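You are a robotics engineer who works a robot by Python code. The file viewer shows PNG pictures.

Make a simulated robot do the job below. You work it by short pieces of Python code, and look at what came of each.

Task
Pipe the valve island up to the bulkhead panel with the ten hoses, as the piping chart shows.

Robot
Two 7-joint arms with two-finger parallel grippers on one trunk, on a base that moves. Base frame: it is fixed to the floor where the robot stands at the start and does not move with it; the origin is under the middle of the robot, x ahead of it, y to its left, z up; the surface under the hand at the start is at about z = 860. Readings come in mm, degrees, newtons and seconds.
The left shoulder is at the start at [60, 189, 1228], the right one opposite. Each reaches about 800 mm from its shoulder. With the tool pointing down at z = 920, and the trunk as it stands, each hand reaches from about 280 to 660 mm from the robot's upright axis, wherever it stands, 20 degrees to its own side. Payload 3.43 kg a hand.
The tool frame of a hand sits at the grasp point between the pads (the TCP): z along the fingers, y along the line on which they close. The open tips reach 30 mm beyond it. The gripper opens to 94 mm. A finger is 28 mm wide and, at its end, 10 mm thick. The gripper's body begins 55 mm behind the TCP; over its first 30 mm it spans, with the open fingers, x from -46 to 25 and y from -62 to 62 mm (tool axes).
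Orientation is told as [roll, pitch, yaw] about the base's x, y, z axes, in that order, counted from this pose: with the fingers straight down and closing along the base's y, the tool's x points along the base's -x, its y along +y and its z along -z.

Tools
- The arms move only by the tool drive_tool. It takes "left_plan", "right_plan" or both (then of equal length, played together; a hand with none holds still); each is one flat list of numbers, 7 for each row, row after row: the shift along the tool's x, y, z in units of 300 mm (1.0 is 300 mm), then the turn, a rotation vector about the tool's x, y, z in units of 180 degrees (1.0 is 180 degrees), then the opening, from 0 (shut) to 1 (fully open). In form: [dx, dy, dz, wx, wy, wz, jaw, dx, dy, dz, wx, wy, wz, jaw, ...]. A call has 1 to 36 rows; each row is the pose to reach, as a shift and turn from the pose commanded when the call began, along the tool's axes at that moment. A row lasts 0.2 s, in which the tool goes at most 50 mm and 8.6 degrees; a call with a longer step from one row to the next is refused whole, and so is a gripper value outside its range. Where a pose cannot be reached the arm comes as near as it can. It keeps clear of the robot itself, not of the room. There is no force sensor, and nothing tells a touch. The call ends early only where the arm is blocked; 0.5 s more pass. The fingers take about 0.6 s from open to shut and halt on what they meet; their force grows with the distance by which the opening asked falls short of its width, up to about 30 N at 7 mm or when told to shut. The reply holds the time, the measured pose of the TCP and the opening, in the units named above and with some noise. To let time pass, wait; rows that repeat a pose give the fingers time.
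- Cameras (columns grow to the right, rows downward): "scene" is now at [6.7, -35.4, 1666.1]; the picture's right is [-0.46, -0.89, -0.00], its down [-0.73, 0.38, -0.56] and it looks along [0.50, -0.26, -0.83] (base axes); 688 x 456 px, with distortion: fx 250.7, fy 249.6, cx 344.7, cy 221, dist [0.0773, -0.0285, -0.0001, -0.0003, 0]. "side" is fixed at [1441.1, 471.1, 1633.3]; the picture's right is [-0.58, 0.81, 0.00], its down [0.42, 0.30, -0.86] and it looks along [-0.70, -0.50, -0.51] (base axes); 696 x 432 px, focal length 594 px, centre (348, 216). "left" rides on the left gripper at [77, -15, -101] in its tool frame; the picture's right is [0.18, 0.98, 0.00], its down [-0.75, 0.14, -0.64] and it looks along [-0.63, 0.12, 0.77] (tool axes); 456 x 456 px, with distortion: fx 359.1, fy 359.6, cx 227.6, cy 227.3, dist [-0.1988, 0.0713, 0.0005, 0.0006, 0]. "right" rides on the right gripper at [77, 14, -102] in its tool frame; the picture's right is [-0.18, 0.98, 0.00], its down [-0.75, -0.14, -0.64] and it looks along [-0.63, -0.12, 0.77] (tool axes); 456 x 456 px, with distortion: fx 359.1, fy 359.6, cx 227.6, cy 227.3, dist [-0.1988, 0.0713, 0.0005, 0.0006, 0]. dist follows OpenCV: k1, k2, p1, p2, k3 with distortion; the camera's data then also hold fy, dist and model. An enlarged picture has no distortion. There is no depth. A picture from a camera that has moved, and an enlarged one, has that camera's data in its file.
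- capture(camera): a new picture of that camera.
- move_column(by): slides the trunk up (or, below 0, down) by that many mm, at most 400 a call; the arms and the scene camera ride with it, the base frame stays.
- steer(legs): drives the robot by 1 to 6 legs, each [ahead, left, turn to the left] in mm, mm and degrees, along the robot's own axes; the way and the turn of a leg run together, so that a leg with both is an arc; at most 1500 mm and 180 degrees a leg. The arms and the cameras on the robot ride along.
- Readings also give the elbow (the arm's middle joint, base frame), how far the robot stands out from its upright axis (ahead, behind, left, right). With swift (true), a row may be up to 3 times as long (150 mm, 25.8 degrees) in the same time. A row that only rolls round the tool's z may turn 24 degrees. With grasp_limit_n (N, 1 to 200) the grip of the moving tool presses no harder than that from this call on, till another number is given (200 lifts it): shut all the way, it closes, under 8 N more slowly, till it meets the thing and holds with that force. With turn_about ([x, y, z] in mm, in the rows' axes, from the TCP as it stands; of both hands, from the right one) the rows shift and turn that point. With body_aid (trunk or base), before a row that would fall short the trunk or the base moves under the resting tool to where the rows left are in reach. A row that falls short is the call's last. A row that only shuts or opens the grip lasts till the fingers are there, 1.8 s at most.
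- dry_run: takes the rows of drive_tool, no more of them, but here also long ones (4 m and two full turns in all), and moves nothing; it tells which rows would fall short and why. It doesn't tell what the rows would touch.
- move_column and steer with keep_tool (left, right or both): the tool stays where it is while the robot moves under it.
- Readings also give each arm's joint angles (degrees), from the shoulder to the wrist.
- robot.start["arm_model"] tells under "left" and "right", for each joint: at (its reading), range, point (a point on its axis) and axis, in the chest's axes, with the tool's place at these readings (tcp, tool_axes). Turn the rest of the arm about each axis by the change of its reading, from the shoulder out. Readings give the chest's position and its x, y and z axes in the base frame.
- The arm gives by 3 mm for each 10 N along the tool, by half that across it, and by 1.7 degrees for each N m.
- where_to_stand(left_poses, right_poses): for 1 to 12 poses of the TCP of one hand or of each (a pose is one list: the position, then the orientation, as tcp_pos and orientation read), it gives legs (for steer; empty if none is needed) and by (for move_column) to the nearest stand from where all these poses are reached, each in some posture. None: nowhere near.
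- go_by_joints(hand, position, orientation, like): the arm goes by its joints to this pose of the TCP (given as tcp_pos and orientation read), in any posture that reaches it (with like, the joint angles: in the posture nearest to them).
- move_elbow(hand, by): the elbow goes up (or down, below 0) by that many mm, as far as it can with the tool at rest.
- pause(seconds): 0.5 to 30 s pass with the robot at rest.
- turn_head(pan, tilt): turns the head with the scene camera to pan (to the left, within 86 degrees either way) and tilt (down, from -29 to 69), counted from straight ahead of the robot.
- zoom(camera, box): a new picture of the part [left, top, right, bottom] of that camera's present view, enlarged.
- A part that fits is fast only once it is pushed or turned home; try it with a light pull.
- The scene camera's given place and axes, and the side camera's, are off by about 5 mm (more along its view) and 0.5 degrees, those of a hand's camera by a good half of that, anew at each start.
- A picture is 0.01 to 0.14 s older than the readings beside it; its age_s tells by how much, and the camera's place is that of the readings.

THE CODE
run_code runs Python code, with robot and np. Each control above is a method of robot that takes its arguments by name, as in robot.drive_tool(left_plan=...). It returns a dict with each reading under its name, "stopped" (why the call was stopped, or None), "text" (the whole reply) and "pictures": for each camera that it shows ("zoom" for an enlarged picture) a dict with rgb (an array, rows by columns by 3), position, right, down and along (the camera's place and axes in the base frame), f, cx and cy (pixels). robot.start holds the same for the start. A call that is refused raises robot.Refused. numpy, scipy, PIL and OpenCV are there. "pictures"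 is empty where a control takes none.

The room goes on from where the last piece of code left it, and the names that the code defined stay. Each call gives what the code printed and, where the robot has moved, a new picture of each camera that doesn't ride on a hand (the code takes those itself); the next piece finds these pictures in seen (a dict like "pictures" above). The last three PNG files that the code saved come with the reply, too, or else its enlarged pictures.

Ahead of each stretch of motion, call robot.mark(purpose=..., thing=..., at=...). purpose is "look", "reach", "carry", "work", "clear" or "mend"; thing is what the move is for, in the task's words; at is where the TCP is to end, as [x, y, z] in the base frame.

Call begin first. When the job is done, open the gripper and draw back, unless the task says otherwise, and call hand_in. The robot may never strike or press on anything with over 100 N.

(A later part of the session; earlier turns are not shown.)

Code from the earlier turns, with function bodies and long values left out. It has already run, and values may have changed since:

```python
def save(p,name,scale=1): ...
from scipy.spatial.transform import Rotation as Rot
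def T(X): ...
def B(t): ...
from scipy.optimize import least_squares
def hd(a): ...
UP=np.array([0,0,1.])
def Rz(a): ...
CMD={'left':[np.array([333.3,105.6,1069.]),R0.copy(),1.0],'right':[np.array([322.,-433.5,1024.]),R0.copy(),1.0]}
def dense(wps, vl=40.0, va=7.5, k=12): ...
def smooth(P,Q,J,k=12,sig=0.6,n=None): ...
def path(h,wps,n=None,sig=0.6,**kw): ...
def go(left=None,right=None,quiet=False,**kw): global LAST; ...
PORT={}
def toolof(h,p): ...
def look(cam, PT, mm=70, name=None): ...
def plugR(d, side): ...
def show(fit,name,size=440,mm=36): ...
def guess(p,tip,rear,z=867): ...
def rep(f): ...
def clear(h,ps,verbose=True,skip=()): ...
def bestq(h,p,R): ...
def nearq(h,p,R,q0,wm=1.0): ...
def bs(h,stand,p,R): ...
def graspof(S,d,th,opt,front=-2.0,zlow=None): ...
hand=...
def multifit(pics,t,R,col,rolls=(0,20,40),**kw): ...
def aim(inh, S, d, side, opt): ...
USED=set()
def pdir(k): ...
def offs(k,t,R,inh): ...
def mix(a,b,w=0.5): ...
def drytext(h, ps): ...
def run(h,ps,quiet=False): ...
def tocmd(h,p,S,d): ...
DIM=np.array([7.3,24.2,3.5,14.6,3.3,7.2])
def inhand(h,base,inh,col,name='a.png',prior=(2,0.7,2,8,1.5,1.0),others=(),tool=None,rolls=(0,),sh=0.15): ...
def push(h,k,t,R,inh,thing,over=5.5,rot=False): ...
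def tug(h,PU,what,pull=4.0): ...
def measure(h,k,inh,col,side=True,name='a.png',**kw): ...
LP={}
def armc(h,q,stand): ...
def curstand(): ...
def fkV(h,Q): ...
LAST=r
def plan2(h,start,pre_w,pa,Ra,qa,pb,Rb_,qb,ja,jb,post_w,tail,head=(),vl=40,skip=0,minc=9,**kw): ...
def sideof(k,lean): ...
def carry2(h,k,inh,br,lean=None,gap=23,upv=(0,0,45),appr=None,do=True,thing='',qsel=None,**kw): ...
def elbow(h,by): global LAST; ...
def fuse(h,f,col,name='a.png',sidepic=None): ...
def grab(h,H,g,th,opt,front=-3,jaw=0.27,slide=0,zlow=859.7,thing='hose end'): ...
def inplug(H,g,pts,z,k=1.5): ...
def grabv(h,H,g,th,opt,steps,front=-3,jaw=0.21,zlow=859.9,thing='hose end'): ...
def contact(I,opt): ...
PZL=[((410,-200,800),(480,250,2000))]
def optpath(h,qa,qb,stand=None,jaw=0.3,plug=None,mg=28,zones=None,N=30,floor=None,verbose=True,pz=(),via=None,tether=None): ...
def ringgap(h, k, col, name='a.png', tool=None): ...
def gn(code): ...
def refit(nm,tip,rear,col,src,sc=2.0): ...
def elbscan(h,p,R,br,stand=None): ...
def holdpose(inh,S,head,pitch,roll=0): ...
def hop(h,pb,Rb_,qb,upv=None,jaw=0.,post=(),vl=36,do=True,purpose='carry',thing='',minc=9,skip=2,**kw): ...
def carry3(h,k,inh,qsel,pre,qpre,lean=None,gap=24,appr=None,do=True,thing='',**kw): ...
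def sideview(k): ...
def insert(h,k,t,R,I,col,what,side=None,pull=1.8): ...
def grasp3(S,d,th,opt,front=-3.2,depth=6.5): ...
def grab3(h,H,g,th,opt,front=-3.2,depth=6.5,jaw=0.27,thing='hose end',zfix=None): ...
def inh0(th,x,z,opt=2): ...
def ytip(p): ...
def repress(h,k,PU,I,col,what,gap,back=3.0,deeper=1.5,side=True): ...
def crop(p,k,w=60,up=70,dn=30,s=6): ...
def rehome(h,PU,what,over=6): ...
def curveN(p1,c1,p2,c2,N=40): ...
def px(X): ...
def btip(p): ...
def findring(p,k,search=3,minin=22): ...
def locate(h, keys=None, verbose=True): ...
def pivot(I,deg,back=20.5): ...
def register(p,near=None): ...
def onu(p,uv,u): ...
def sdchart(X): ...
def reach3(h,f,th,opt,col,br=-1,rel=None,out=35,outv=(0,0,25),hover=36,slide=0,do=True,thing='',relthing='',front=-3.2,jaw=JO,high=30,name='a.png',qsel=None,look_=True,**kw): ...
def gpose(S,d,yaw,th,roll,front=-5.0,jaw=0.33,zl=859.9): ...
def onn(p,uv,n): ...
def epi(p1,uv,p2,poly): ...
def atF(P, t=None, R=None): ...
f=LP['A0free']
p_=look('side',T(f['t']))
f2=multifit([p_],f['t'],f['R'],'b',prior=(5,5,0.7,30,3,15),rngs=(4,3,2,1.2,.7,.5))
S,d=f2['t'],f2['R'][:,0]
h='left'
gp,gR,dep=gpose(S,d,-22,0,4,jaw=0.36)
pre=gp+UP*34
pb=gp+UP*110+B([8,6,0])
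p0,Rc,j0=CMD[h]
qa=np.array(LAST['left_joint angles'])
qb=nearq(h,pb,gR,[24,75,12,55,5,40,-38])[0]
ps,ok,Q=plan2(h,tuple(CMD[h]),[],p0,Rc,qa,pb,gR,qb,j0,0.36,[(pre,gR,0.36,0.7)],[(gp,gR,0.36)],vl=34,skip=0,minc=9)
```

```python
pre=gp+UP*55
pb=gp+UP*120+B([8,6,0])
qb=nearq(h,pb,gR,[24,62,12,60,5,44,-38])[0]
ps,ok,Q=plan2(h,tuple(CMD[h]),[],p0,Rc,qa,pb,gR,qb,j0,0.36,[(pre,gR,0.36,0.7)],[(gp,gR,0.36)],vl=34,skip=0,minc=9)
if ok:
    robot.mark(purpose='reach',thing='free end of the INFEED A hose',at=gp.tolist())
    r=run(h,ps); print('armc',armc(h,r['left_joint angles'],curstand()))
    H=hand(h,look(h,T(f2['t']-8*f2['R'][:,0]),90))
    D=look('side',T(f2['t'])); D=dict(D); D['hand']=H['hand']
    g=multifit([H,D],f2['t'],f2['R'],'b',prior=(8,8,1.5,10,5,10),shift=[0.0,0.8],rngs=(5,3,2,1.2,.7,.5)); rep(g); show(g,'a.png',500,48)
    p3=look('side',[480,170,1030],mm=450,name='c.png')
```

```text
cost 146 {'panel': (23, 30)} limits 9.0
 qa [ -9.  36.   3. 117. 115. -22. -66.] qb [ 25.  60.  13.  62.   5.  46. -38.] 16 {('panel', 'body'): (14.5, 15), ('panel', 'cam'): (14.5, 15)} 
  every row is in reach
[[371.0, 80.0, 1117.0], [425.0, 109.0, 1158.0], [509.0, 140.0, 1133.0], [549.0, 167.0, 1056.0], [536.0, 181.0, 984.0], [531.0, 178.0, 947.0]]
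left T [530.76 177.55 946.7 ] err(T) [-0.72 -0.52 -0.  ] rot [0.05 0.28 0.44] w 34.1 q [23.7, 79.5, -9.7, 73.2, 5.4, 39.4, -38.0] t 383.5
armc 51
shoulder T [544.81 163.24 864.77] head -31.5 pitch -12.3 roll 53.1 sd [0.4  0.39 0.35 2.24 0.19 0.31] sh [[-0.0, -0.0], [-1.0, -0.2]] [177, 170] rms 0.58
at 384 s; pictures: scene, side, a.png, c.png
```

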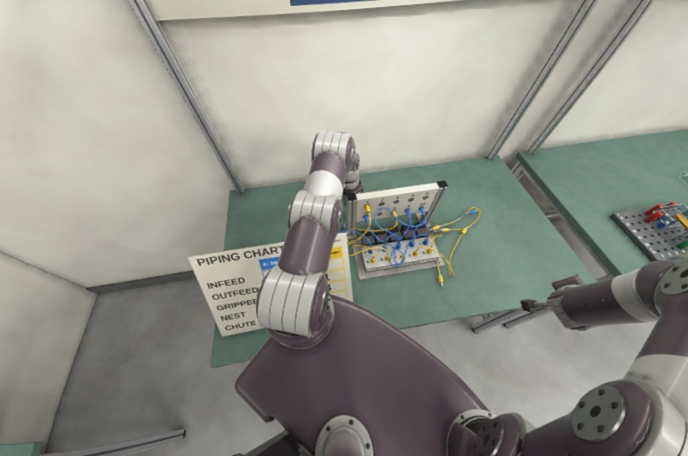

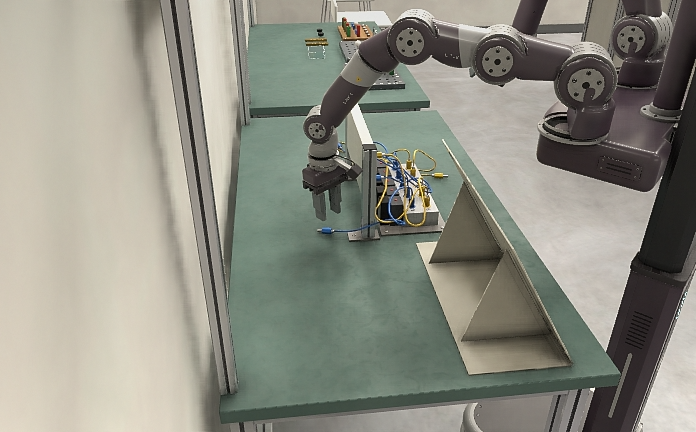

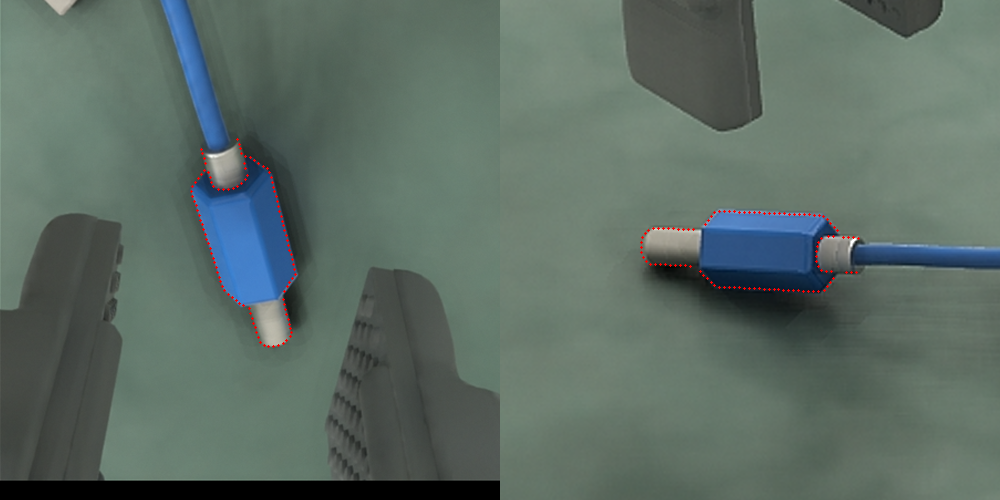

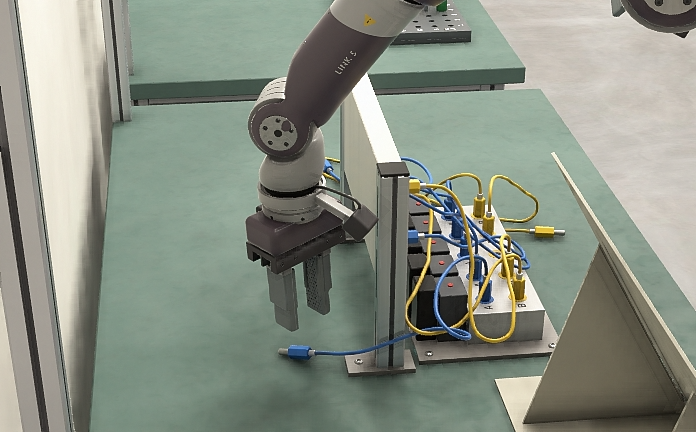

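```python
S1,d1=tocmd(h,H,g['t'],g['R'][:,0])
gp1,gR1,dep=gpose(S1,d1,-22,0,4,jaw=0.36)
print(T(gp1),T(gp),dep,np.degrees(Rot.from_matrix(gR1@gR.T).as_rotvec()))
q,m=nearq(h,gp1,gR1,LAST['left_joint angles'],wm=0.1); print(np.round(q),m,armc(h,q,curstand()),clear(h,[(gp1,gR1,0.36)],False))
print(curstand(), LAST['chest_pos'] if 'chest_pos' in LAST else [k for k in LAST if 'chest' in k])
# the plug in the tool frame before closing
for X in (S1+14.6*d1,S1,S1-24*d1,S1-31*d1): print((gR1.T@(X-gp1)).round(1))
```

```text
[531.47 176.67 891.7 ] [531.48 178.08 891.7 ] 4.533198370200191 [0.   0.   1.59]
[ 24.  89.  -9.  64.   5.  38. -37.] 0.30866592382790436 15 {('table', 'tip'): (-0.1, 0), ('panel', 'body'): (14.9, 0), ('panel', 'cam'): (11.1, 0)}
(np.float64(-105.30920368408717), np.float64(278.5104335916762), np.float64(1296.0), np.float64(-45.01801333543142)) ['chest position', 'chest axes']
[-30.8  10.1  30.1]
[-17.6   4.5  27.4]
[ 4.2 -4.6 23. ]
[10.5 -7.2 21.7]
at 384 s; pictures: none, as the robot has not moved
```

```python
gp1,gR1,dep=gpose(S1,d1,-23.5,0,4,jaw=0.36)
print(clear(h,[(gp1,gR1,0.36)],False))
ps=path(h,[(gp1+UP*20,gR1,0.36),(gp1,gR1,0.36,0.55)],vl=25,sig=0.4)+[(gp1,gR1,0.0)]
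tx=drytext(h,ps); print(len(ps),tx)
if tx.startswith('every'):
    robot.mark(purpose='reach',thing='free end of the INFEED A hose',at=gp1.tolist()); r=run(h,ps); print('armc',armc(h,r['left_joint angles'],curstand()))
    base=robot.capture(camera=h)['pictures'][h]
    t_,R_=toolof(h,base)
    I0=inh0(11,-18.5,27.3)
    Ds=look('side',T(gp1)-[0,0,25])
    INH=inhand(h,base,I0,'b',others=[Ds],tool=(t_,R_),rolls=(0,10,20,30,40,50),sh=1.5,prior=(3,1,3,30,8,2.0))
    p3=look('side',[480,170,1030],mm=450,name='c.png')
```

```text
{('table', 'tip'): (-0.1, 0), ('panel', 'body'): (14.7, 0), ('panel', 'cam'): (13.3, 0)}
6 every row is in reach
left T [530.33 176.05 891.  ] err(T) [-1.31 -0.68 -0.7 ] rot [-0.08 -0.06  0.34] w 13.6 q [23.5, 88.0, -8.7, 65.2, 5.5, 37.7, -38.0] t 385.2
armc 14
in hand [-20.57  -0.18  26.94] theta 10.6 yaw 0.1 tip [-34.33  -0.15  29.53] sd [0.86 0.09 0.79 2.89 0.54 0.24] [61, 22] rms 0.75 [[0.3, -0.5]]
at 385 s; pictures: scene, side, a.png, c.png
```

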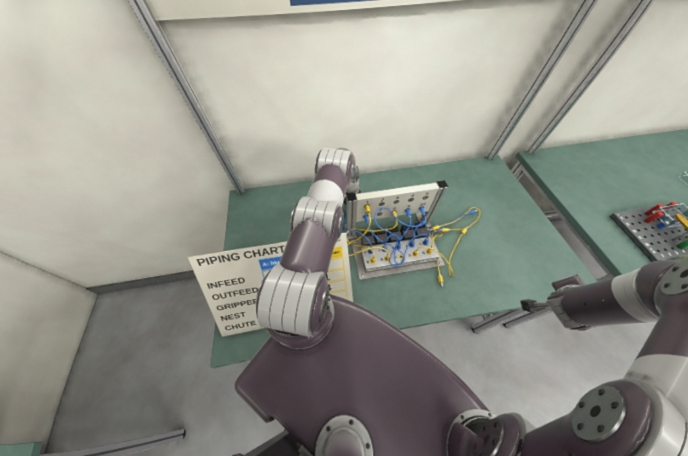

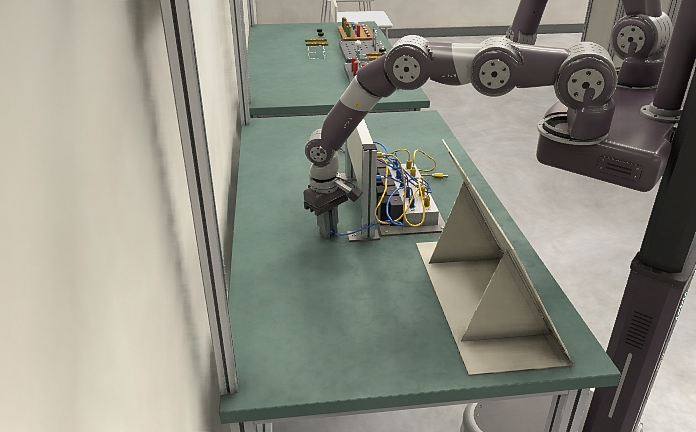

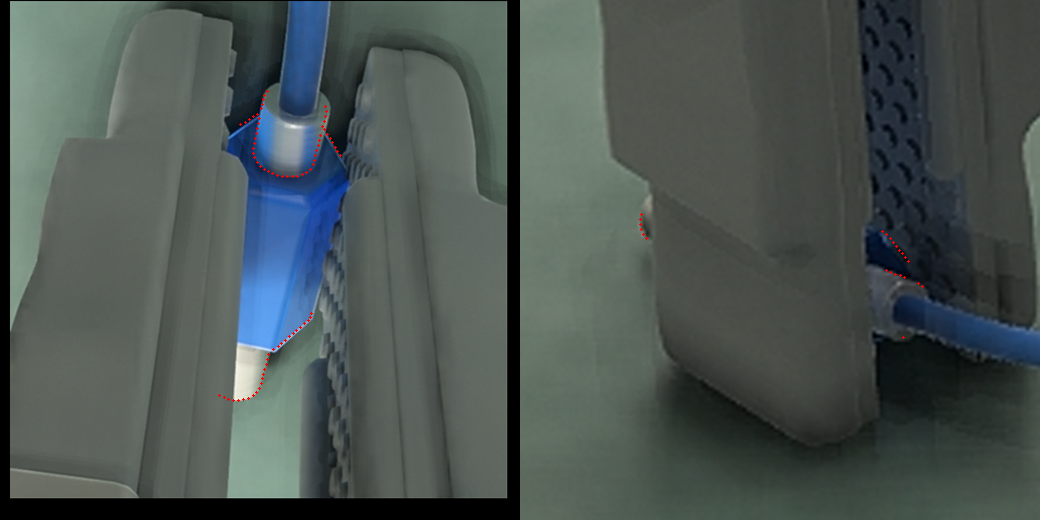

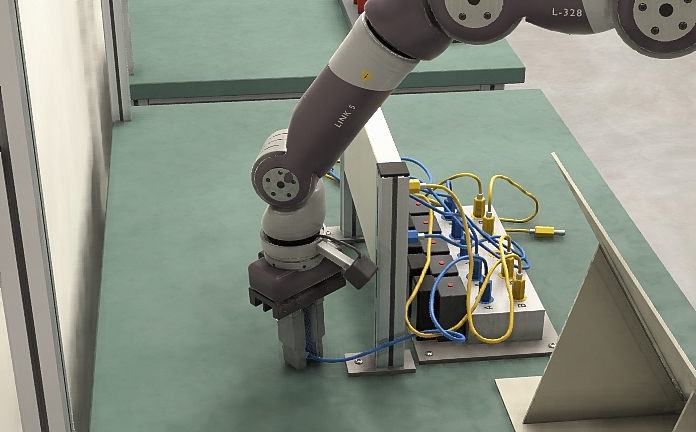

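```python
print(DIM)
a=pdir(2)
for lean in (0,10,-10,20):
    tp,tR=aim(INH,B(PORT[2])-a*23,a,sideof(2,lean),0)
    print(lean,T(tp).round(),bestq(h,tp,tR),bestq(h,tp+a*29,tR),clear(h,[(tp+a*24,tR,0.)],False))
res=carry2(h,2,INH,+1,lean=0,upv=(3,8,45),appr=[(-25,25,35),(-12,0,4)],do=False,pz=PZL,via=[(0.45,(450,275,1135),(0.05,0.1,0.05)),(0.7,(375,215,1140),(0.1,0.05,0.05))],tether=((322,142,936),300))
ps,ok,Q=res
print([armc(h,q,curstand()) for q in Q[::3]]); print(np.round(Q[::3]))
print(np.array([T(p[0]+p[1]@(INH[0]-32*INH[1][:,0])) for p in ps]).round().tolist())
```

```text
[ 7.3 24.2  3.5 14.6  3.3  7.2]
0 [ 377.   91. 1072.] [(33, [-1, 31, 24, 97, -21, 22, 65]), (6, [-1, 37, 11, 105, 157, -20, -113])] [(29, [2, 31, 28, 89, -17, 25, 58]), (3, [2, 48, -6, 110, 160, -21, -118])] {('panel', 'tip'): (4.4, 0), ('panel', 'body'): (9.7, 0)}
10 [ 377.   95. 1071.] [(39, [3, 21, 37, 96, 1, 11, 42]), (-13, [3, 42, -1, 119, -178, -5, -140])] [(40, [6, 27, 31, 94, 4, 13, 36]), (-10, [6, 41, 5, 110, -174, -10, -146])] {('panel', 'tip'): (4.4, 0), ('panel', 'body'): (9.7, 0)}
-10 [ 377.   87. 1071.] [(19, [-5, 35, 23, 90, -26, 35, 70]), (10, [-5, 42, 9, 99, 153, -34, -108])] [(18, [-2, 41, 15, 90, -25, 37, 66]), (8, [-2, 41, 15, 90, 155, -37, -114])] {('panel', 'tip'): (4.4, 0), ('panel', 'body'): (9.7, 0)}
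20 [ 377.   98. 1070.] [(40, [8, 22, 34, 104, 95, 9, -54]), (40, [8, 22, 34, 104, -85, -9, 126])] [(42, [11, 24, 35, 97, 70, 11, -32]), (34, [11, 29, 26, 103, -99, -10, 137])] {('panel', 'tip'): (4.4, 0), ('panel', 'body'): (9.7, 0)}
to [(33, [-1, 31, 24, 97, -21, 22, 65]), (6, [-1, 37, 11, 105, 157, -20, -113])]
  cost 166 {'panel': (18, 0)} limits 15.0
 qa [ 25.  74.   7.  62.   5.  40. -39.] qb [ -1.  21.  24. 107. -21.  22.  65.] 20 {('panel', 'body'): (24.5, 0)} 
  every row is in reach
[[532.0, 178.0, 901.0], [548.0, 203.0, 990.0], [525.0, 244.0, 1075.0], [451.0, 255.0, 1131.0], [374.0, 199.0, 1148.0], [355.0, 116.0, 1105.0], [375.0, 91.0, 1072.0]]
[46, 81, 113, 143, 146, 153, 169, 176, 175, 170, 164]
[[ 25.  74.   7.  62.   5.  40. -39.]
 [ 27.  65.   7.  68.   4.  39. -33.]
 [ 28.  57.   8.  76.   3.  38. -27.]
 [ 29.  47.   9.  84.  -0.  37. -19.]
 [ 29.  37.  12.  93.  -4.  36. -10.]
 [ 27.  27.  14. 102.  -7.  35.  -0.]
 [ 22.  20.  16. 109.  -9.  33.  11.]
 [ 16.  15.  18. 114. -11.  30.  24.]
 [ 10.  14.  20. 114. -13.  27.  37.]
 [  4.  16.  22. 112. -17.  24.  51.]
 [ -1.  21.  24. 107. -21.  22.  65.]]
[[525.0, 186.0, 880.0], [528.0, 192.0, 907.0], [534.0, 200.0, 940.0], [540.0, 210.0, 969.0], [540.0, 223.0, 999.0], [532.0, 237.0, 1028.0], [517.0, 250.0, 1053.0], [494.0, 259.0, 1076.0], [468.0, 263.0, 1095.0], [442.0, 260.0, 1110.0], [413.0, 249.0, 1121.0], [387.0, 230.0, 1128.0], [366.0, 202.0, 1126.0], [354.0, 170.0, 1116.0], [349.0, 140.0, 1100.0], [348.0, 116.0, 1082.0], [352.0, 103.0, 1068.0], [360.0, 93.0, 1055.0], [368.0, 91.0, 1050.0], [370.0, 90.0, 1049.0]]
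at 385 s; pictures: scene, side
```

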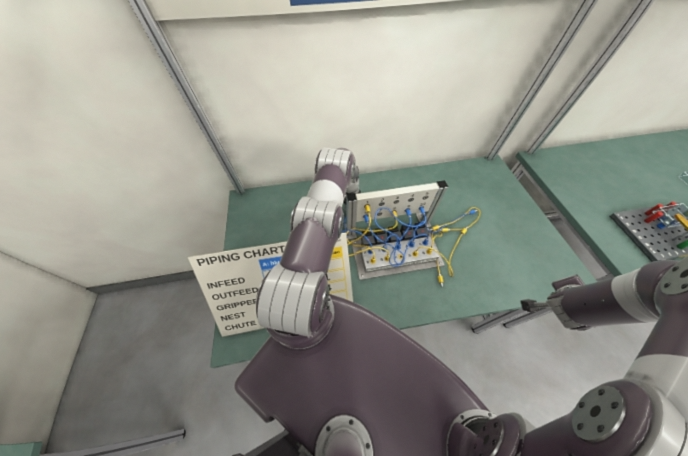

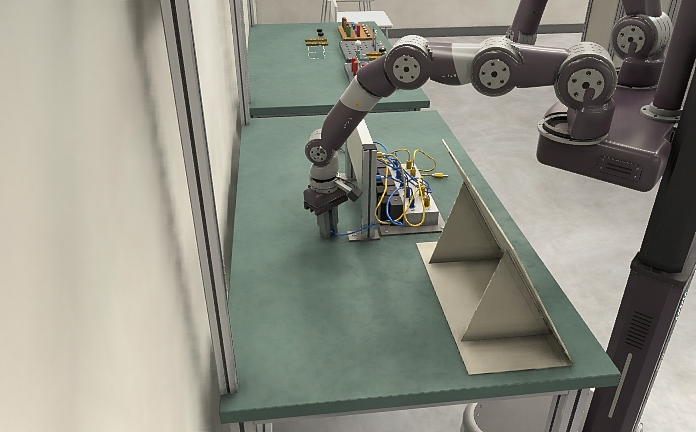

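```python
robot.mark(purpose='carry',thing='INFEED A hose to bulkhead port 2',at=ps[-1][0].tolist()); r=run(h,ps)
if not r['stopped']:
    t,R,I=measure(h,2,INH,'b',side=True,prior=(3,0.7,3,8,3,1.0))
    p3=look('side',[380,110,1000],mm=330,name='c.png')
    base=robot.capture(camera=h)['pictures'][h]; save(base,'b.png')
```

```text
left T [ 375.47   88.44 1073.2 ] err(T) [-1.57 -2.28  1.67] rot [0.27 0.25 0.06] w 13.6 q [-1.3, 41.2, 3.6, 110.0, -23.6, 19.5, 68.0] t 389.7
ports [(2, 0.5), (3, 1.0), (4, 0.8)] rings [(1, 31, 0.04), (6, 84, 0.06), (8, 62, 0.06), (9, 85, 0.06)] corr T [ 0.14  1.03 -0.53] [-0.12  0.11 -0.15]
registered side 2 [0.15 0.02] [0.01 0.01]
in hand [-20.53  -0.06  26.97] theta 10.9 yaw -0.3 tip [-34.27  -0.13  29.63] sd [0.17 0.08 0.15 3.12 0.38 0.19] [68, 72] rms 0.77 [[-0.0, -0.0]]
tip - port (T) [-10.93  -0.32   0.39] gap of shoulder 25.03 tilt [-0.01 -0.58 -0.65]
at 390 s; pictures: scene, side, a.png, c.png, b.png
```

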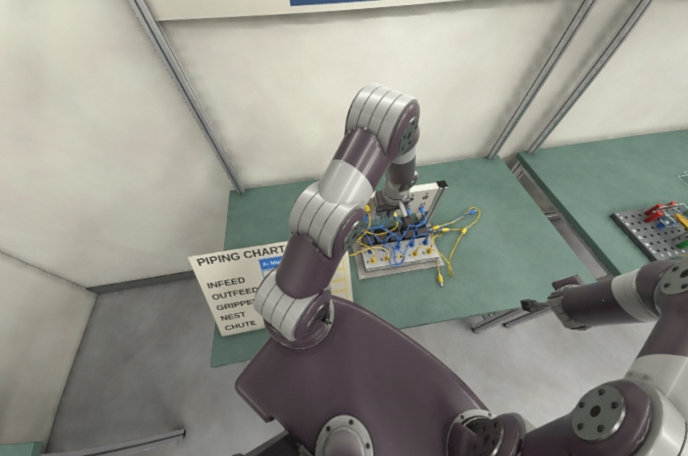

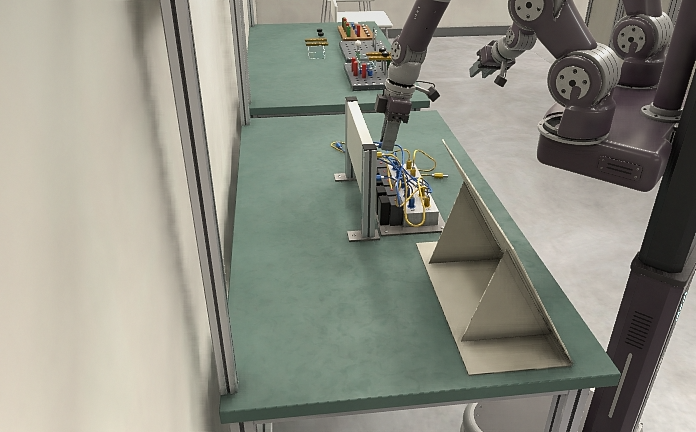

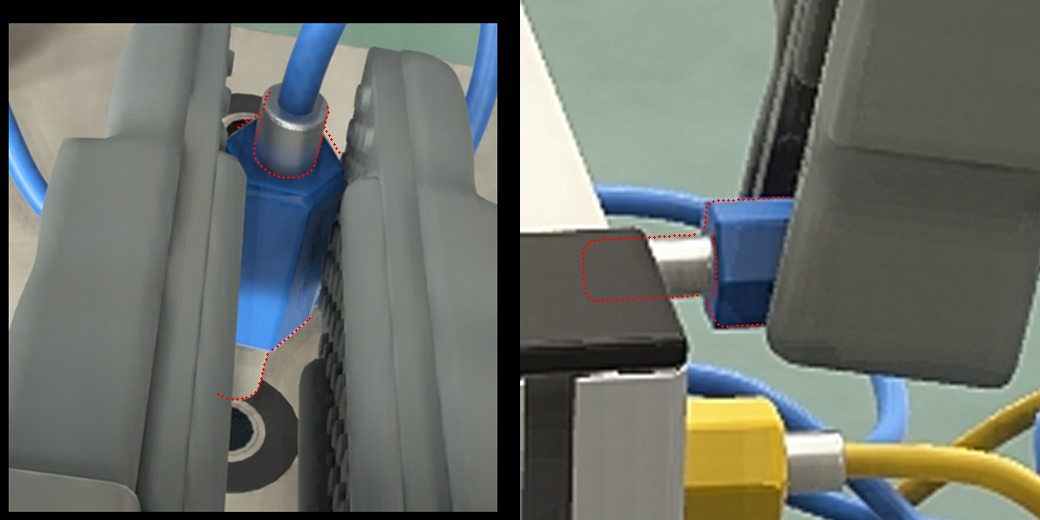

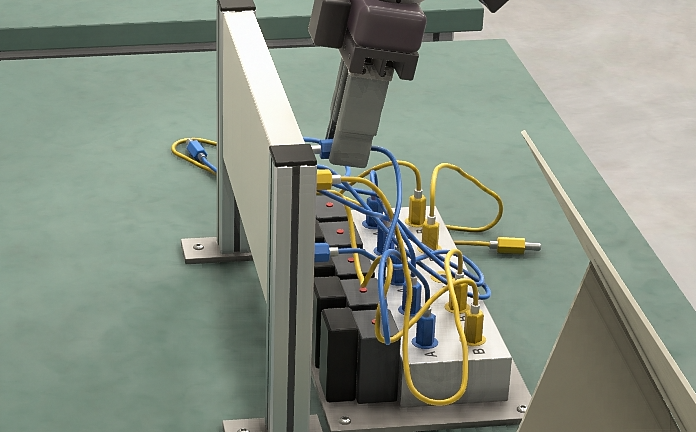

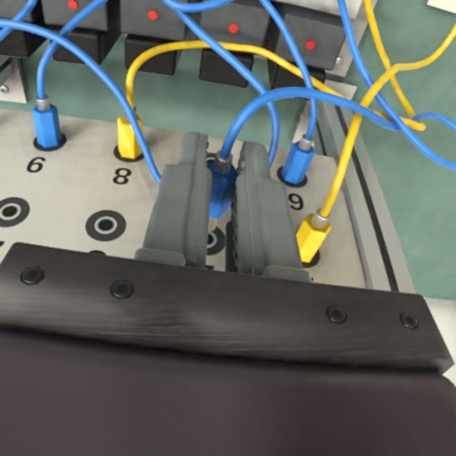

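```python
I=mix(INH,I) if False else I
PU=insert(h,2,t,R,I,'b','INFEED A hose in port 2',side=True,pull=1.6)
print({k:v for k,v in PU.items() if k in('gap','gap0','mv','fail')})
print(ringgap(h,2,'b'))
```

```text
ports [(3, 1.0)] rings [(1, 40, 0.09), (6, 87, 0.06), (2, 37, 0.32), (7, 28, 0.31), (8, 62, 0.07), (9, 85, 0.05)] corr T [-0.23  0.27  0.67] [-0.15  0.11 -0.16]
registered side 2 [0.16 0.03] [0.02 0.  ]
in hand [-19.59  -0.2   25.54] theta 11.1 yaw -0.3 tip [-33.32  -0.27  28.24] sd [0.26 0.08 0.23 2.97 0.4  0.18] [65, 34] rms 0.87 [[-0.0, -0.0]]
tip - port (T) [-3.09 -0.89  0.38] gap of shoulder 17.19 tilt [-0.    0.18 -0.1 ]
in-hand fit differs by 1.2 mm 0.2 deg
{'fail': 'fit'}
2 ring off [ 1.44 -0.1 ] dr -0.10 inl 21 GAP 4.45 sd 0.50 [30]
4.453420268685018
at 392 s; pictures: scene, side, a.png
```

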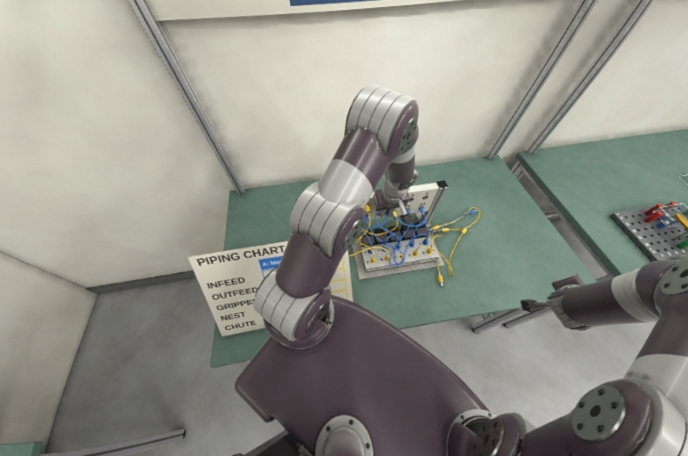

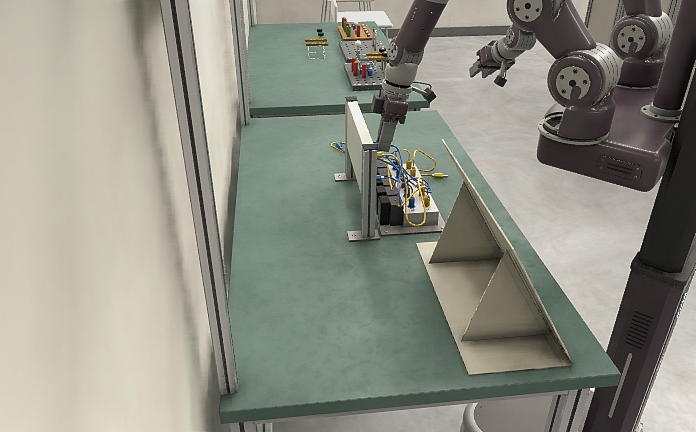

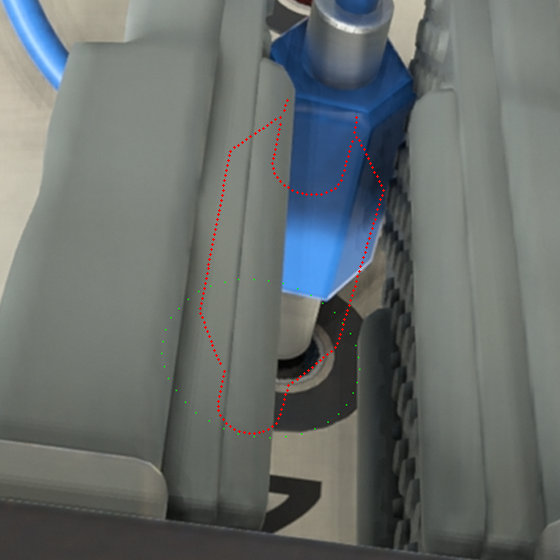

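```python
t,R,base=locate(h,keys=[1,3,4,6,8,9])
Dr=register(look('side',PORT[2]+[0,0,10]),PORT[2])
I2=inhand(h,base,I,'b',others=[Dr],tool=(t,R),prior=(0.3,0.7,0.3,8,1,1.0),name='a.png'); offs(2,t,R,I2); offs(2,t,R,I)
```

```text
ports [(3, 1.0)] rings [(1, 39, 0.05), (6, 87, 0.06), (8, 62, 0.06), (9, 85, 0.05)] corr T [-0.15  0.16  0.69] [-0.12  0.18 -0.12]
registered side 2 [0.12 0.04] [0.04 0.  ]
in hand [-20.51  -0.08  26.75] theta 10.7 yaw -0.3 tip [-34.26  -0.16  29.36] sd [0.2  0.07 0.18 2.77 0.39 0.18] [66, 15] rms 0.74 [[-0.0, 0.1]]
tip - port (T) [-1.91 -0.84 -0.56] gap of shoulder 16.01 tilt [-0.    0.17  0.22]
tip - port (T) [-1.84 -0.81 -0.82] gap of shoulder 15.95 tilt [-0.    0.21  0.03]
at 392 s; pictures: a.png
```

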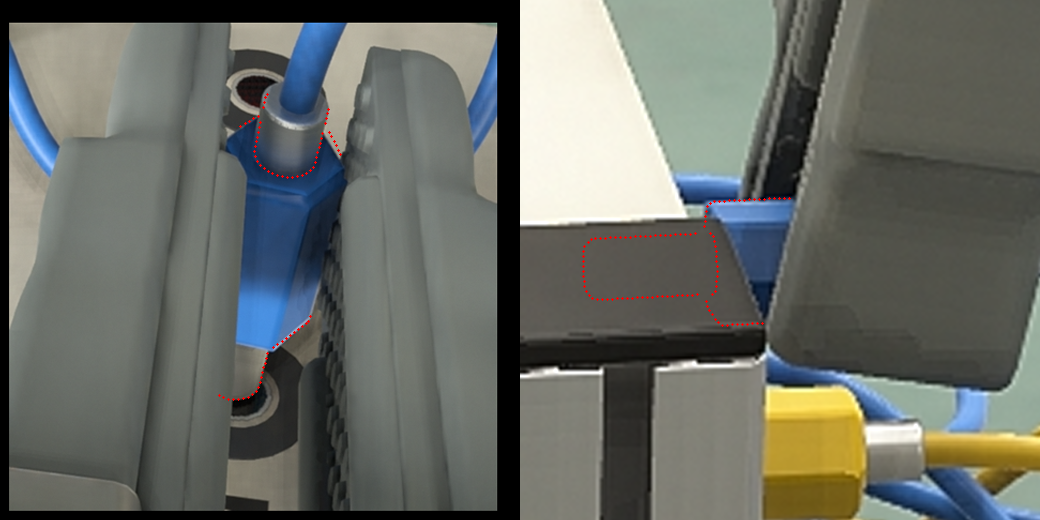

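```python
I=mix(I,I2)
PU=push(h,2,t,R,I,'push INFEED A hose into port 2',over=6)
if PU is not None:
    USED.add(2); t,R,base=locate(h)
    I3=inhand(h,base,I,'b',prior=(0.5,0.7,0.5,8,1.5,1.0),name='a.png'); a=pdir(2)
    gap=-(t+R@I3[0]-B(PORT[2]))@a; gap0=-(t+R@I[0]-B(PORT[2]))@a; print('GAP',gap,gap0)
    PU.update(t=t,R=R,I=I,gap=gap,gap0=gap0)
    if gap0<=0.5 and gap<=1.0:
        PU=tug(h,PU,'INFEED A hose in port 2',1.6)
    print(ringgap(h,2,'b'))
```

```text
halfway lag 2.1
home lag 6.0 w 13.6
ports [(7, 0.8), (3, 1.0)] rings [(1, 68, 0.06), (6, 87, 0.07), (2, 15, 1.85), (8, 64, 0.09), (9, 86, 0.06)] corr T [ 0.11 -0.14  0.57] [-0.04  0.12 -0.12]
in hand [-20.83   0.05  26.64] theta 9.8 yaw -0.0 tip [-34.62   0.04  29.02] sd [0.38 0.17 0.37 2.87 0.75 0.4 ] [63] rms 0.85 []
GAP -0.24743460536057527 0.018758719446538716
pull: moved out 0.08 lag 1.3
2 ring off [-0.77  0.64] dr 0.23 inl 37 GAP -0.36 sd 0.20 [86]
-0.3582090458355833
at 395 s; pictures: scene, side, a.png
```

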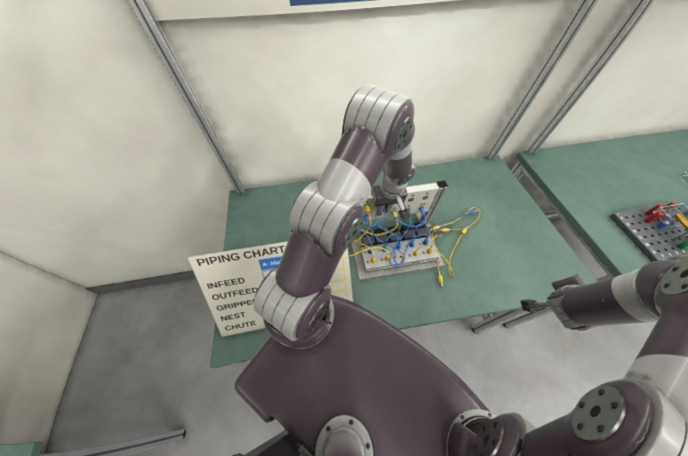

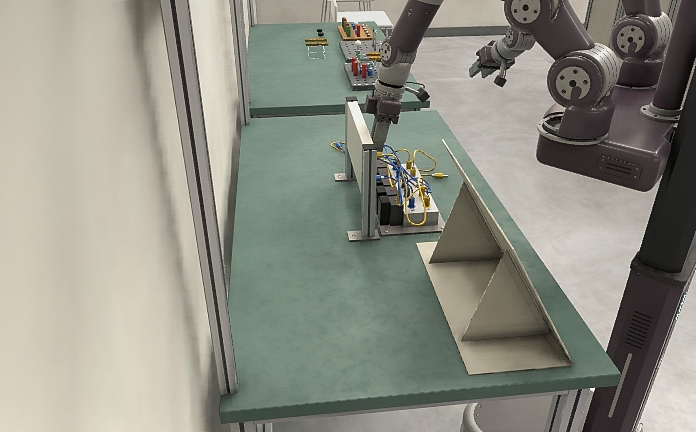

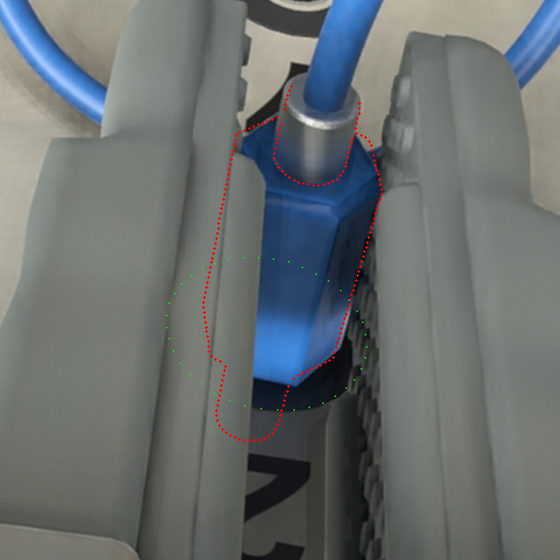

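```python
c0,cR=PU['rel']
head=[(c0,cR,0.),(c0,cR,0.25)]
pa=c0-cR[:,2]*45+B([-8,0,10])
parkR=Rot.from_rotvec(UP*np.radians(-25)).as_matrix()@cR
for pk in ([283,242,1220],[270,235,1200],[300,230,1210]):
    print(pk,bestq(h,B(pk),parkR),clear(h,[(B(pk),parkR,0.3)],False))
ps=smooth(*dense([head[-1],(c0-cR[:,2]*30,cR,0.25),(pa,cR,0.28),(B([340,150,1180]),Rot.from_rotvec(UP*np.radians(-12)).as_matrix()@cR,0.3),(B([283,242,1220]),parkR,0.3)],vl=36))
print(len(ps),drytext(h,head+ps),clear(h,ps[1:],False))
```

```text
[283, 242, 1220] [(5, [13, -8, 8, 142, -3, 27, 11]), (-12, [13, -8, 8, 142, 177, -27, -169])] {}
[270, 235, 1200] [(6, [9, -12, 19, 139, -6, 23, 17]), (-9, [9, -5, 8, 145, 174, -21, -163])] {}
[300, 230, 1210] [(9, [12, -4, 10, 138, -4, 25, 11]), (-12, [12, -4, 10, 138, 176, -25, -169])] {}
10 every row is in reach {('panel', 'tip'): (14.5, 0), ('panel', 'body'): (23.5, 0)}
at 395 s; pictures: scene, side
```

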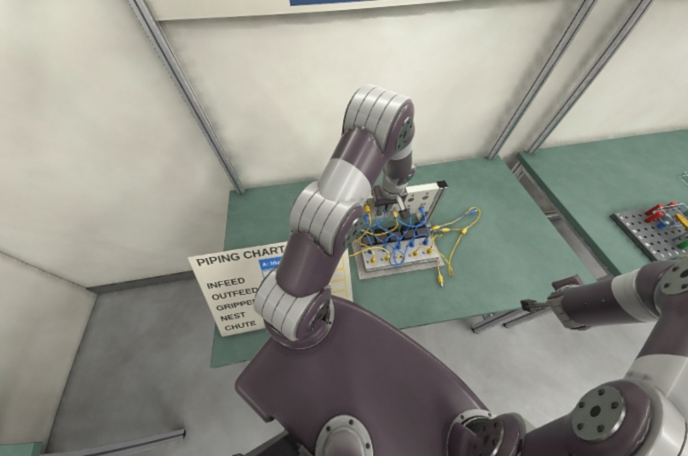

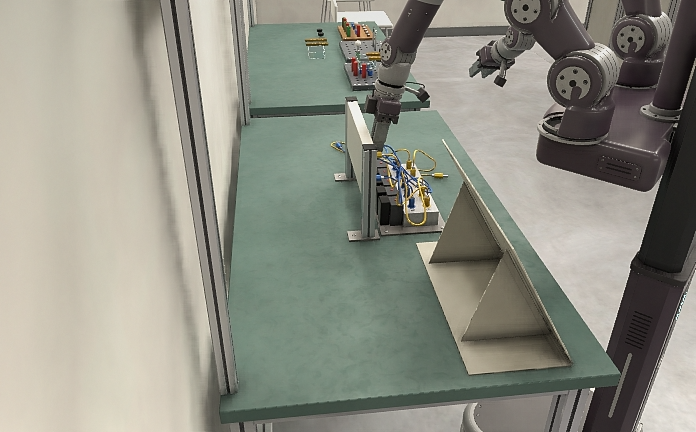

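```python
ps1=look('scene',[350,-190,866],mm=330,name='a.png')
ps2=look('side',[350,-190,866],mm=250,name='b.png')
```

```text
at 395 s; pictures: a.png, b.png
```

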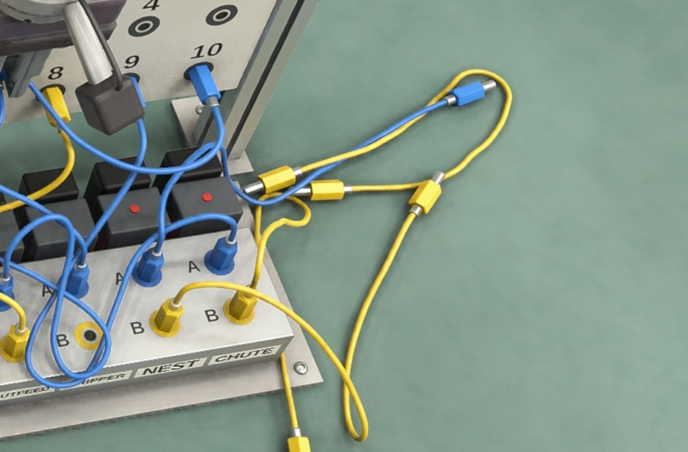

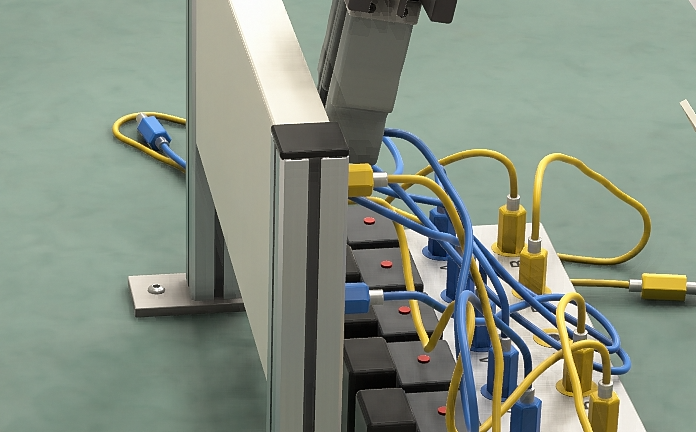

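```python
pz1=look('scene',[385,-140,900],mm=140,name='a.png')
pz2=look('scene',[420,-290,866],mm=140,name='b.png')
pz3=look('scene',[230,-110,866],mm=140,name='c.png')
for nm,tip,rear in [('Yc1',(245,189),(300,172)),('Yc2',(297,193),(351,189)),('B3e',(441,174),(414,212)),('A3e',(496,84),(447,100))]:
    t_,R_=guess(ps1,tip,rear,z=866); dT=T(R_[:,0]); print(nm,T(t_).round(),np.degrees(np.arctan2(dT[1],dT[0])).round())
```

```text
Yc1 [ 397. -138.  866.] 99.0
Yc2 [ 384. -172.  866.] 85.0
B3e [ 374. -263.  866.] -51.0
A3e [ 450. -339.  866.] -80.0
at 395 s; pictures: a.png, b.png, c.png
```

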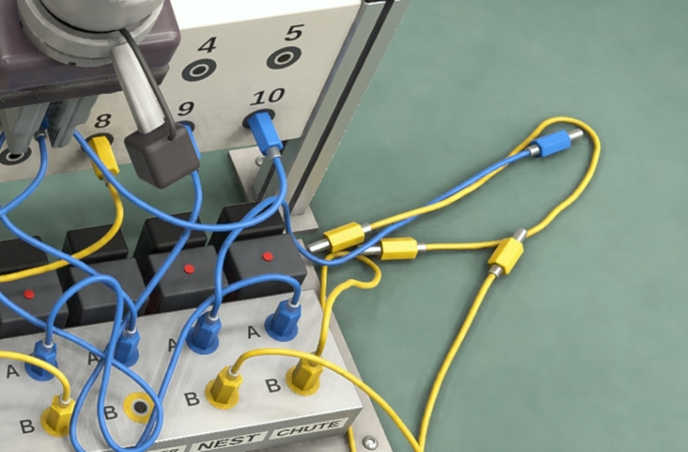

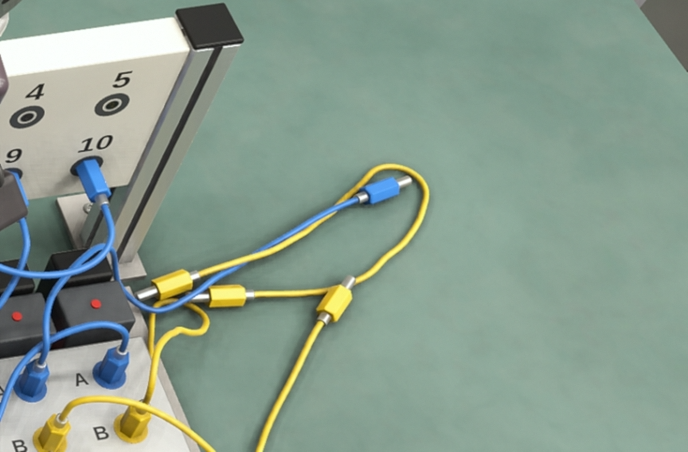

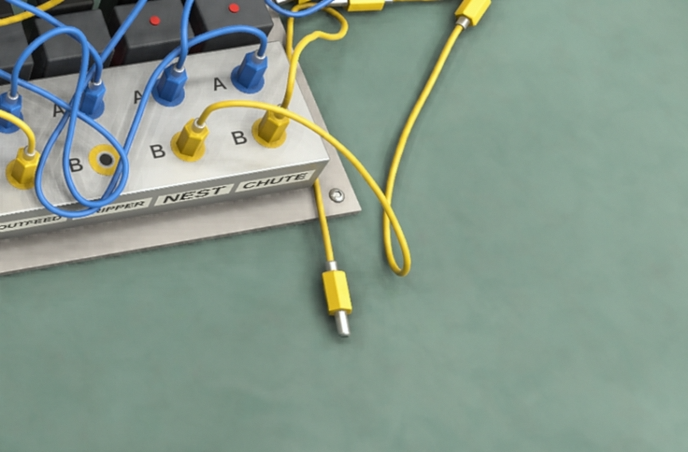

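```python
def lying(n,u,head): 
    d_=B(hd(head)); return dict(t=B([n,u,866.]),R=plugR(d_,np.cross(UP,d_)))
RP={'B3e':lying(374,-263,-51),'Yc2':lying(384,-172,85),'A3e':lying(450,-339,-80),'B4e':lying(190,-90,172)}
def inh_of(f,th,opt,front=-4):
    gp,gR=graspof(f['t'],f['R'][:,0],th,opt,front=front); return (gR.T@(f['t']-gp),gR.T@plugR(f['R'][:,0],f['R'][:,1])),gp,gR
def pr_(b): return '%3d/%3d'%(b[0][0],b[1][0])
tasks=[('B3e',29,2,7,-41),('Yc2',45,1,'B2',180),('Yc2',45,2,'B2',180),('A3e',20,2,3,0),('B4e',20,2,5,0),('B4e',0,2,5,0),('B4e',0,1,5,0)]
for st in [(-120,-100,1227,0),(-120,-100,1297,0),(-120,0,1297,0),(-120,0,1227,0),(-120,60,1297,0),(-120,-50,1260,0),(-110,50,1297,-15),(-110,100,1297,-20),(-60,0,1297,0)]:
    out=[]
    for nm,th,opt,k,lean in tasks:
        I_,gp,gR=inh_of(RP[nm],th,opt); a=pdir(k); tp,tR=aim(I_,B(PORT[k]),a,sideof(k,lean),0)
        out.append('%s%d:%s>%s'%(nm,opt,pr_(bs('right',st,gp,gR)),pr_(bs('right',st,tp,tR))))
    print(st,' '.join(out))
```

```text
(-120, -100, 1227, 0) B3e2: 26/ 51> 34/ 48 Yc21:  5/ 32> 16/ 52 Yc22:  5/ 47> 16/ 27 A3e2: 15/ 16> 12/  3 B4e2: 13/  6> 25/  5 B4e2: 36/-16> -3/-16 B4e1: 46/-16> -3/-16
(-120, -100, 1297, 0) B3e2: 26/ 50> 29/ 51 Yc21:  6/ 29> 16/ 52 Yc22:  6/ 44> 16/ 23 A3e2: 16/ 16> 20/  7 B4e2: 13/  8> 32/ 12 B4e2: 36/ 18>  5/-16 B4e1: 50/ 18>  5/-16
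(-120, 0, 1297, 0) B3e2: 26/ 51> 27/ 51 Yc21:  0/ 28>  5/ 50 Yc22:  0/ 36> 14/  5 A3e2: 19/ 18> 32/ 12 B4e2:  5/  3> 40/ 14 B4e2: 19/ 19> 11/-16 B4e1: 35/ 49>  6/-16
(-120, 0, 1227, 0) B3e2: 31/ 51> 29/ 48 Yc21:  0/ 31> 10/ 45 Yc22:  0/ 36> 16/ 10 A3e2: 18/ 18> 24/  5 B4e2:  5/  1> 31/  1 B4e2: 19/ 19>  3/-16 B4e1: 46/ 37>  3/-16
(-120, 60, 1297, 0) B3e2: 25/ 51> 23/ 51 Yc21: -7/ 28>  0/ 47 Yc22: -7/ 29> 10/  8 A3e2: 20/ 17> 37/ 14 B4e2:  0/ -3> 41/ 10 B4e2:  7/  7> 12/-16 B4e1: 27/ 49>  0/-16
(-120, -50, 1260, 0) B3e2: 29/ 48> 30/ 48 Yc21:  3/ 30> 15/ 48 Yc22:  3/ 43> 16/ 15 A3e2: 17/ 17> 23/  6 B4e2:  9/  5> 32/  8 B4e2: 28/ 28>  5/-16 B4e1: 50/ 38>  5/-16
(-110, 50, 1297, -15) B3e2: 33/ 49> 26/ 49 Yc21:-11/ 22>  4/ 51 Yc22:-11/ 22> 14/  4 A3e2:  7/  9> 30/  6 B4e2:  1/ -6> 36/ -1 B4e2: 10/ 10>  5/-16 B4e1: 49/ 41>  1/-16
(-110, 100, 1297, -20) B3e2: 36/ 51> 23/ 49 Yc21:-99/-99>  0/ 48 Yc22:-99/-99> 13/  1 A3e2:-99/-99> 31/  1 B4e2: -2/-11> 36/-10 B4e2:  0/  0>  3/-16 B4e1: 49/ 27> -4/-16
(-60, 0, 1297, 0) B3e2: 12/ 50> 18/ 49 Yc21:  5/ 23>  3/ 48 Yc22:  5/ 42> 10/ 11 A3e2: 30/ 33> 37/ 26 B4e2: 11/ 22> 39/ 37 B4e2:  7/ 24> 20/-16 B4e1:  7/ 43>  8/-16
at 395 s; pictures: none, as the robot has not moved
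```

```python
h='left'
st=curstand(); Rs=Rz(st[3]); cs=np.array(st[:3])
tgt=np.array([395,325,1215.])
q0=np.array(LAST['left_joint angles'])
def rs(q):
    p,R_,J=fkV(h,q[None]); X=p[0]@Rs.T+cs
    return np.r_[(X-tgt)*0.5,(q-np.array([28,10,10,115,-10,15,50]))*[.3,.3,.3,.5,.3,.5,.2]]
s=least_squares(rs,q0); p,R_,J=fkV(h,s.x[None]); qpark=s.x
parkP=B(p[0]@Rs.T+cs); parkR=Rz(-47.2)@Rs@R_[0]
print(qpark.round(),T(parkP).round(),T(parkR[:,2]).round(2),bestq(h,parkP,parkR))
c0,cR=PU['rel']; head=[(c0,cR,0.),(c0,cR,0.25)]
pa=c0-cR[:,2]*45+B([-8,0,10]); qa=nearq(h,pa,cR,q0,wm=0.1)[0]
ps,ok,Q=plan2(h,head[-1],[(c0-cR[:,2]*30,cR,0.25),(pa,cR,0.28)],pa,cR,qa,parkP,parkR,qpark,0.28,0.3,[],[],head,vl=38,skip=1)
```

```text
[ 35.  -1.  17. 125. -10.  22.  50.] [ 397.  324. 1214.] [ 0.3   0.02 -0.95] [(19, [35, 1, 13, 128, -11, 21, 50]), (-5, [35, 1, 13, 128, 169, -21, -130])]
  cost 47 {'panel': (22, 0)} limits 17.0
 qa [ -1.  29.  12. 105. -18.  27.  62.] qb [ 35.  -1.  17. 125. -10.  22.  50.] 11 {('panel', 'tip'): (15.8, 0)} 
  every row is in reach
[[398.0, 91.0, 1082.0], [373.0, 140.0, 1150.0], [389.0, 233.0, 1182.0], [397.0, 320.0, 1212.0]]
at 395 s; pictures: scene, side
```

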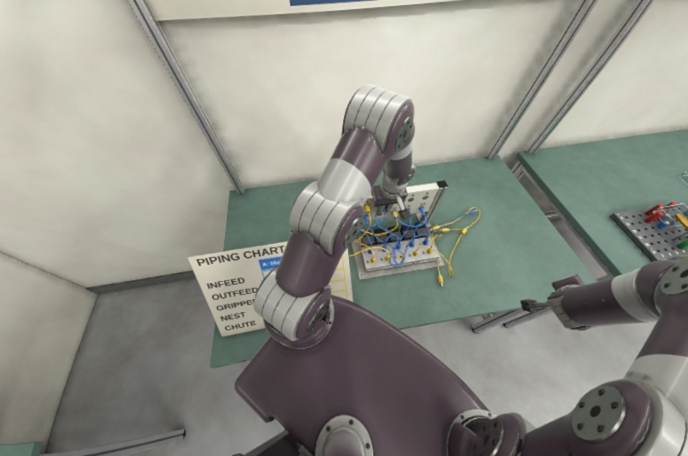

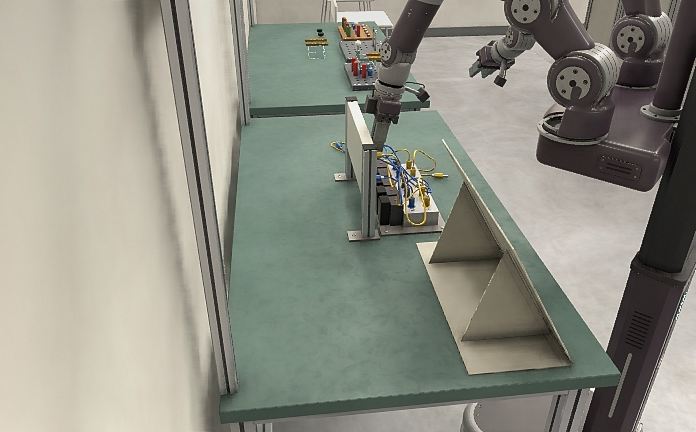

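```python
robot.mark(purpose='clear',thing='INFEED A hose in port 2',at=parkP.tolist())
go(quiet=True,left=head); r=run(h,ps)
p3=look('side',[380,110,1000],mm=330,name='c.png')
p1=look('scene',[360,40,950],mm=330,name='b.png')
print(ringgap('scene',2,'b'))
```

```text
left T [ 396.35  322.05 1214.3 ] err(T) [-0.99 -2.2   0.63] rot [-0.13  0.24 -0.  ] w 27.6 q [34.2, 7.7, 1.4, 133.7, -10.9, 20.8, 51.0] t 398.1
2 ring off [0.57 1.42] dr -0.11 inl 86 GAP -0.56 sd 0.34 [96]
-0.5624974519683931
at 398 s; pictures: scene, side, c.png, b.png, a.png
```

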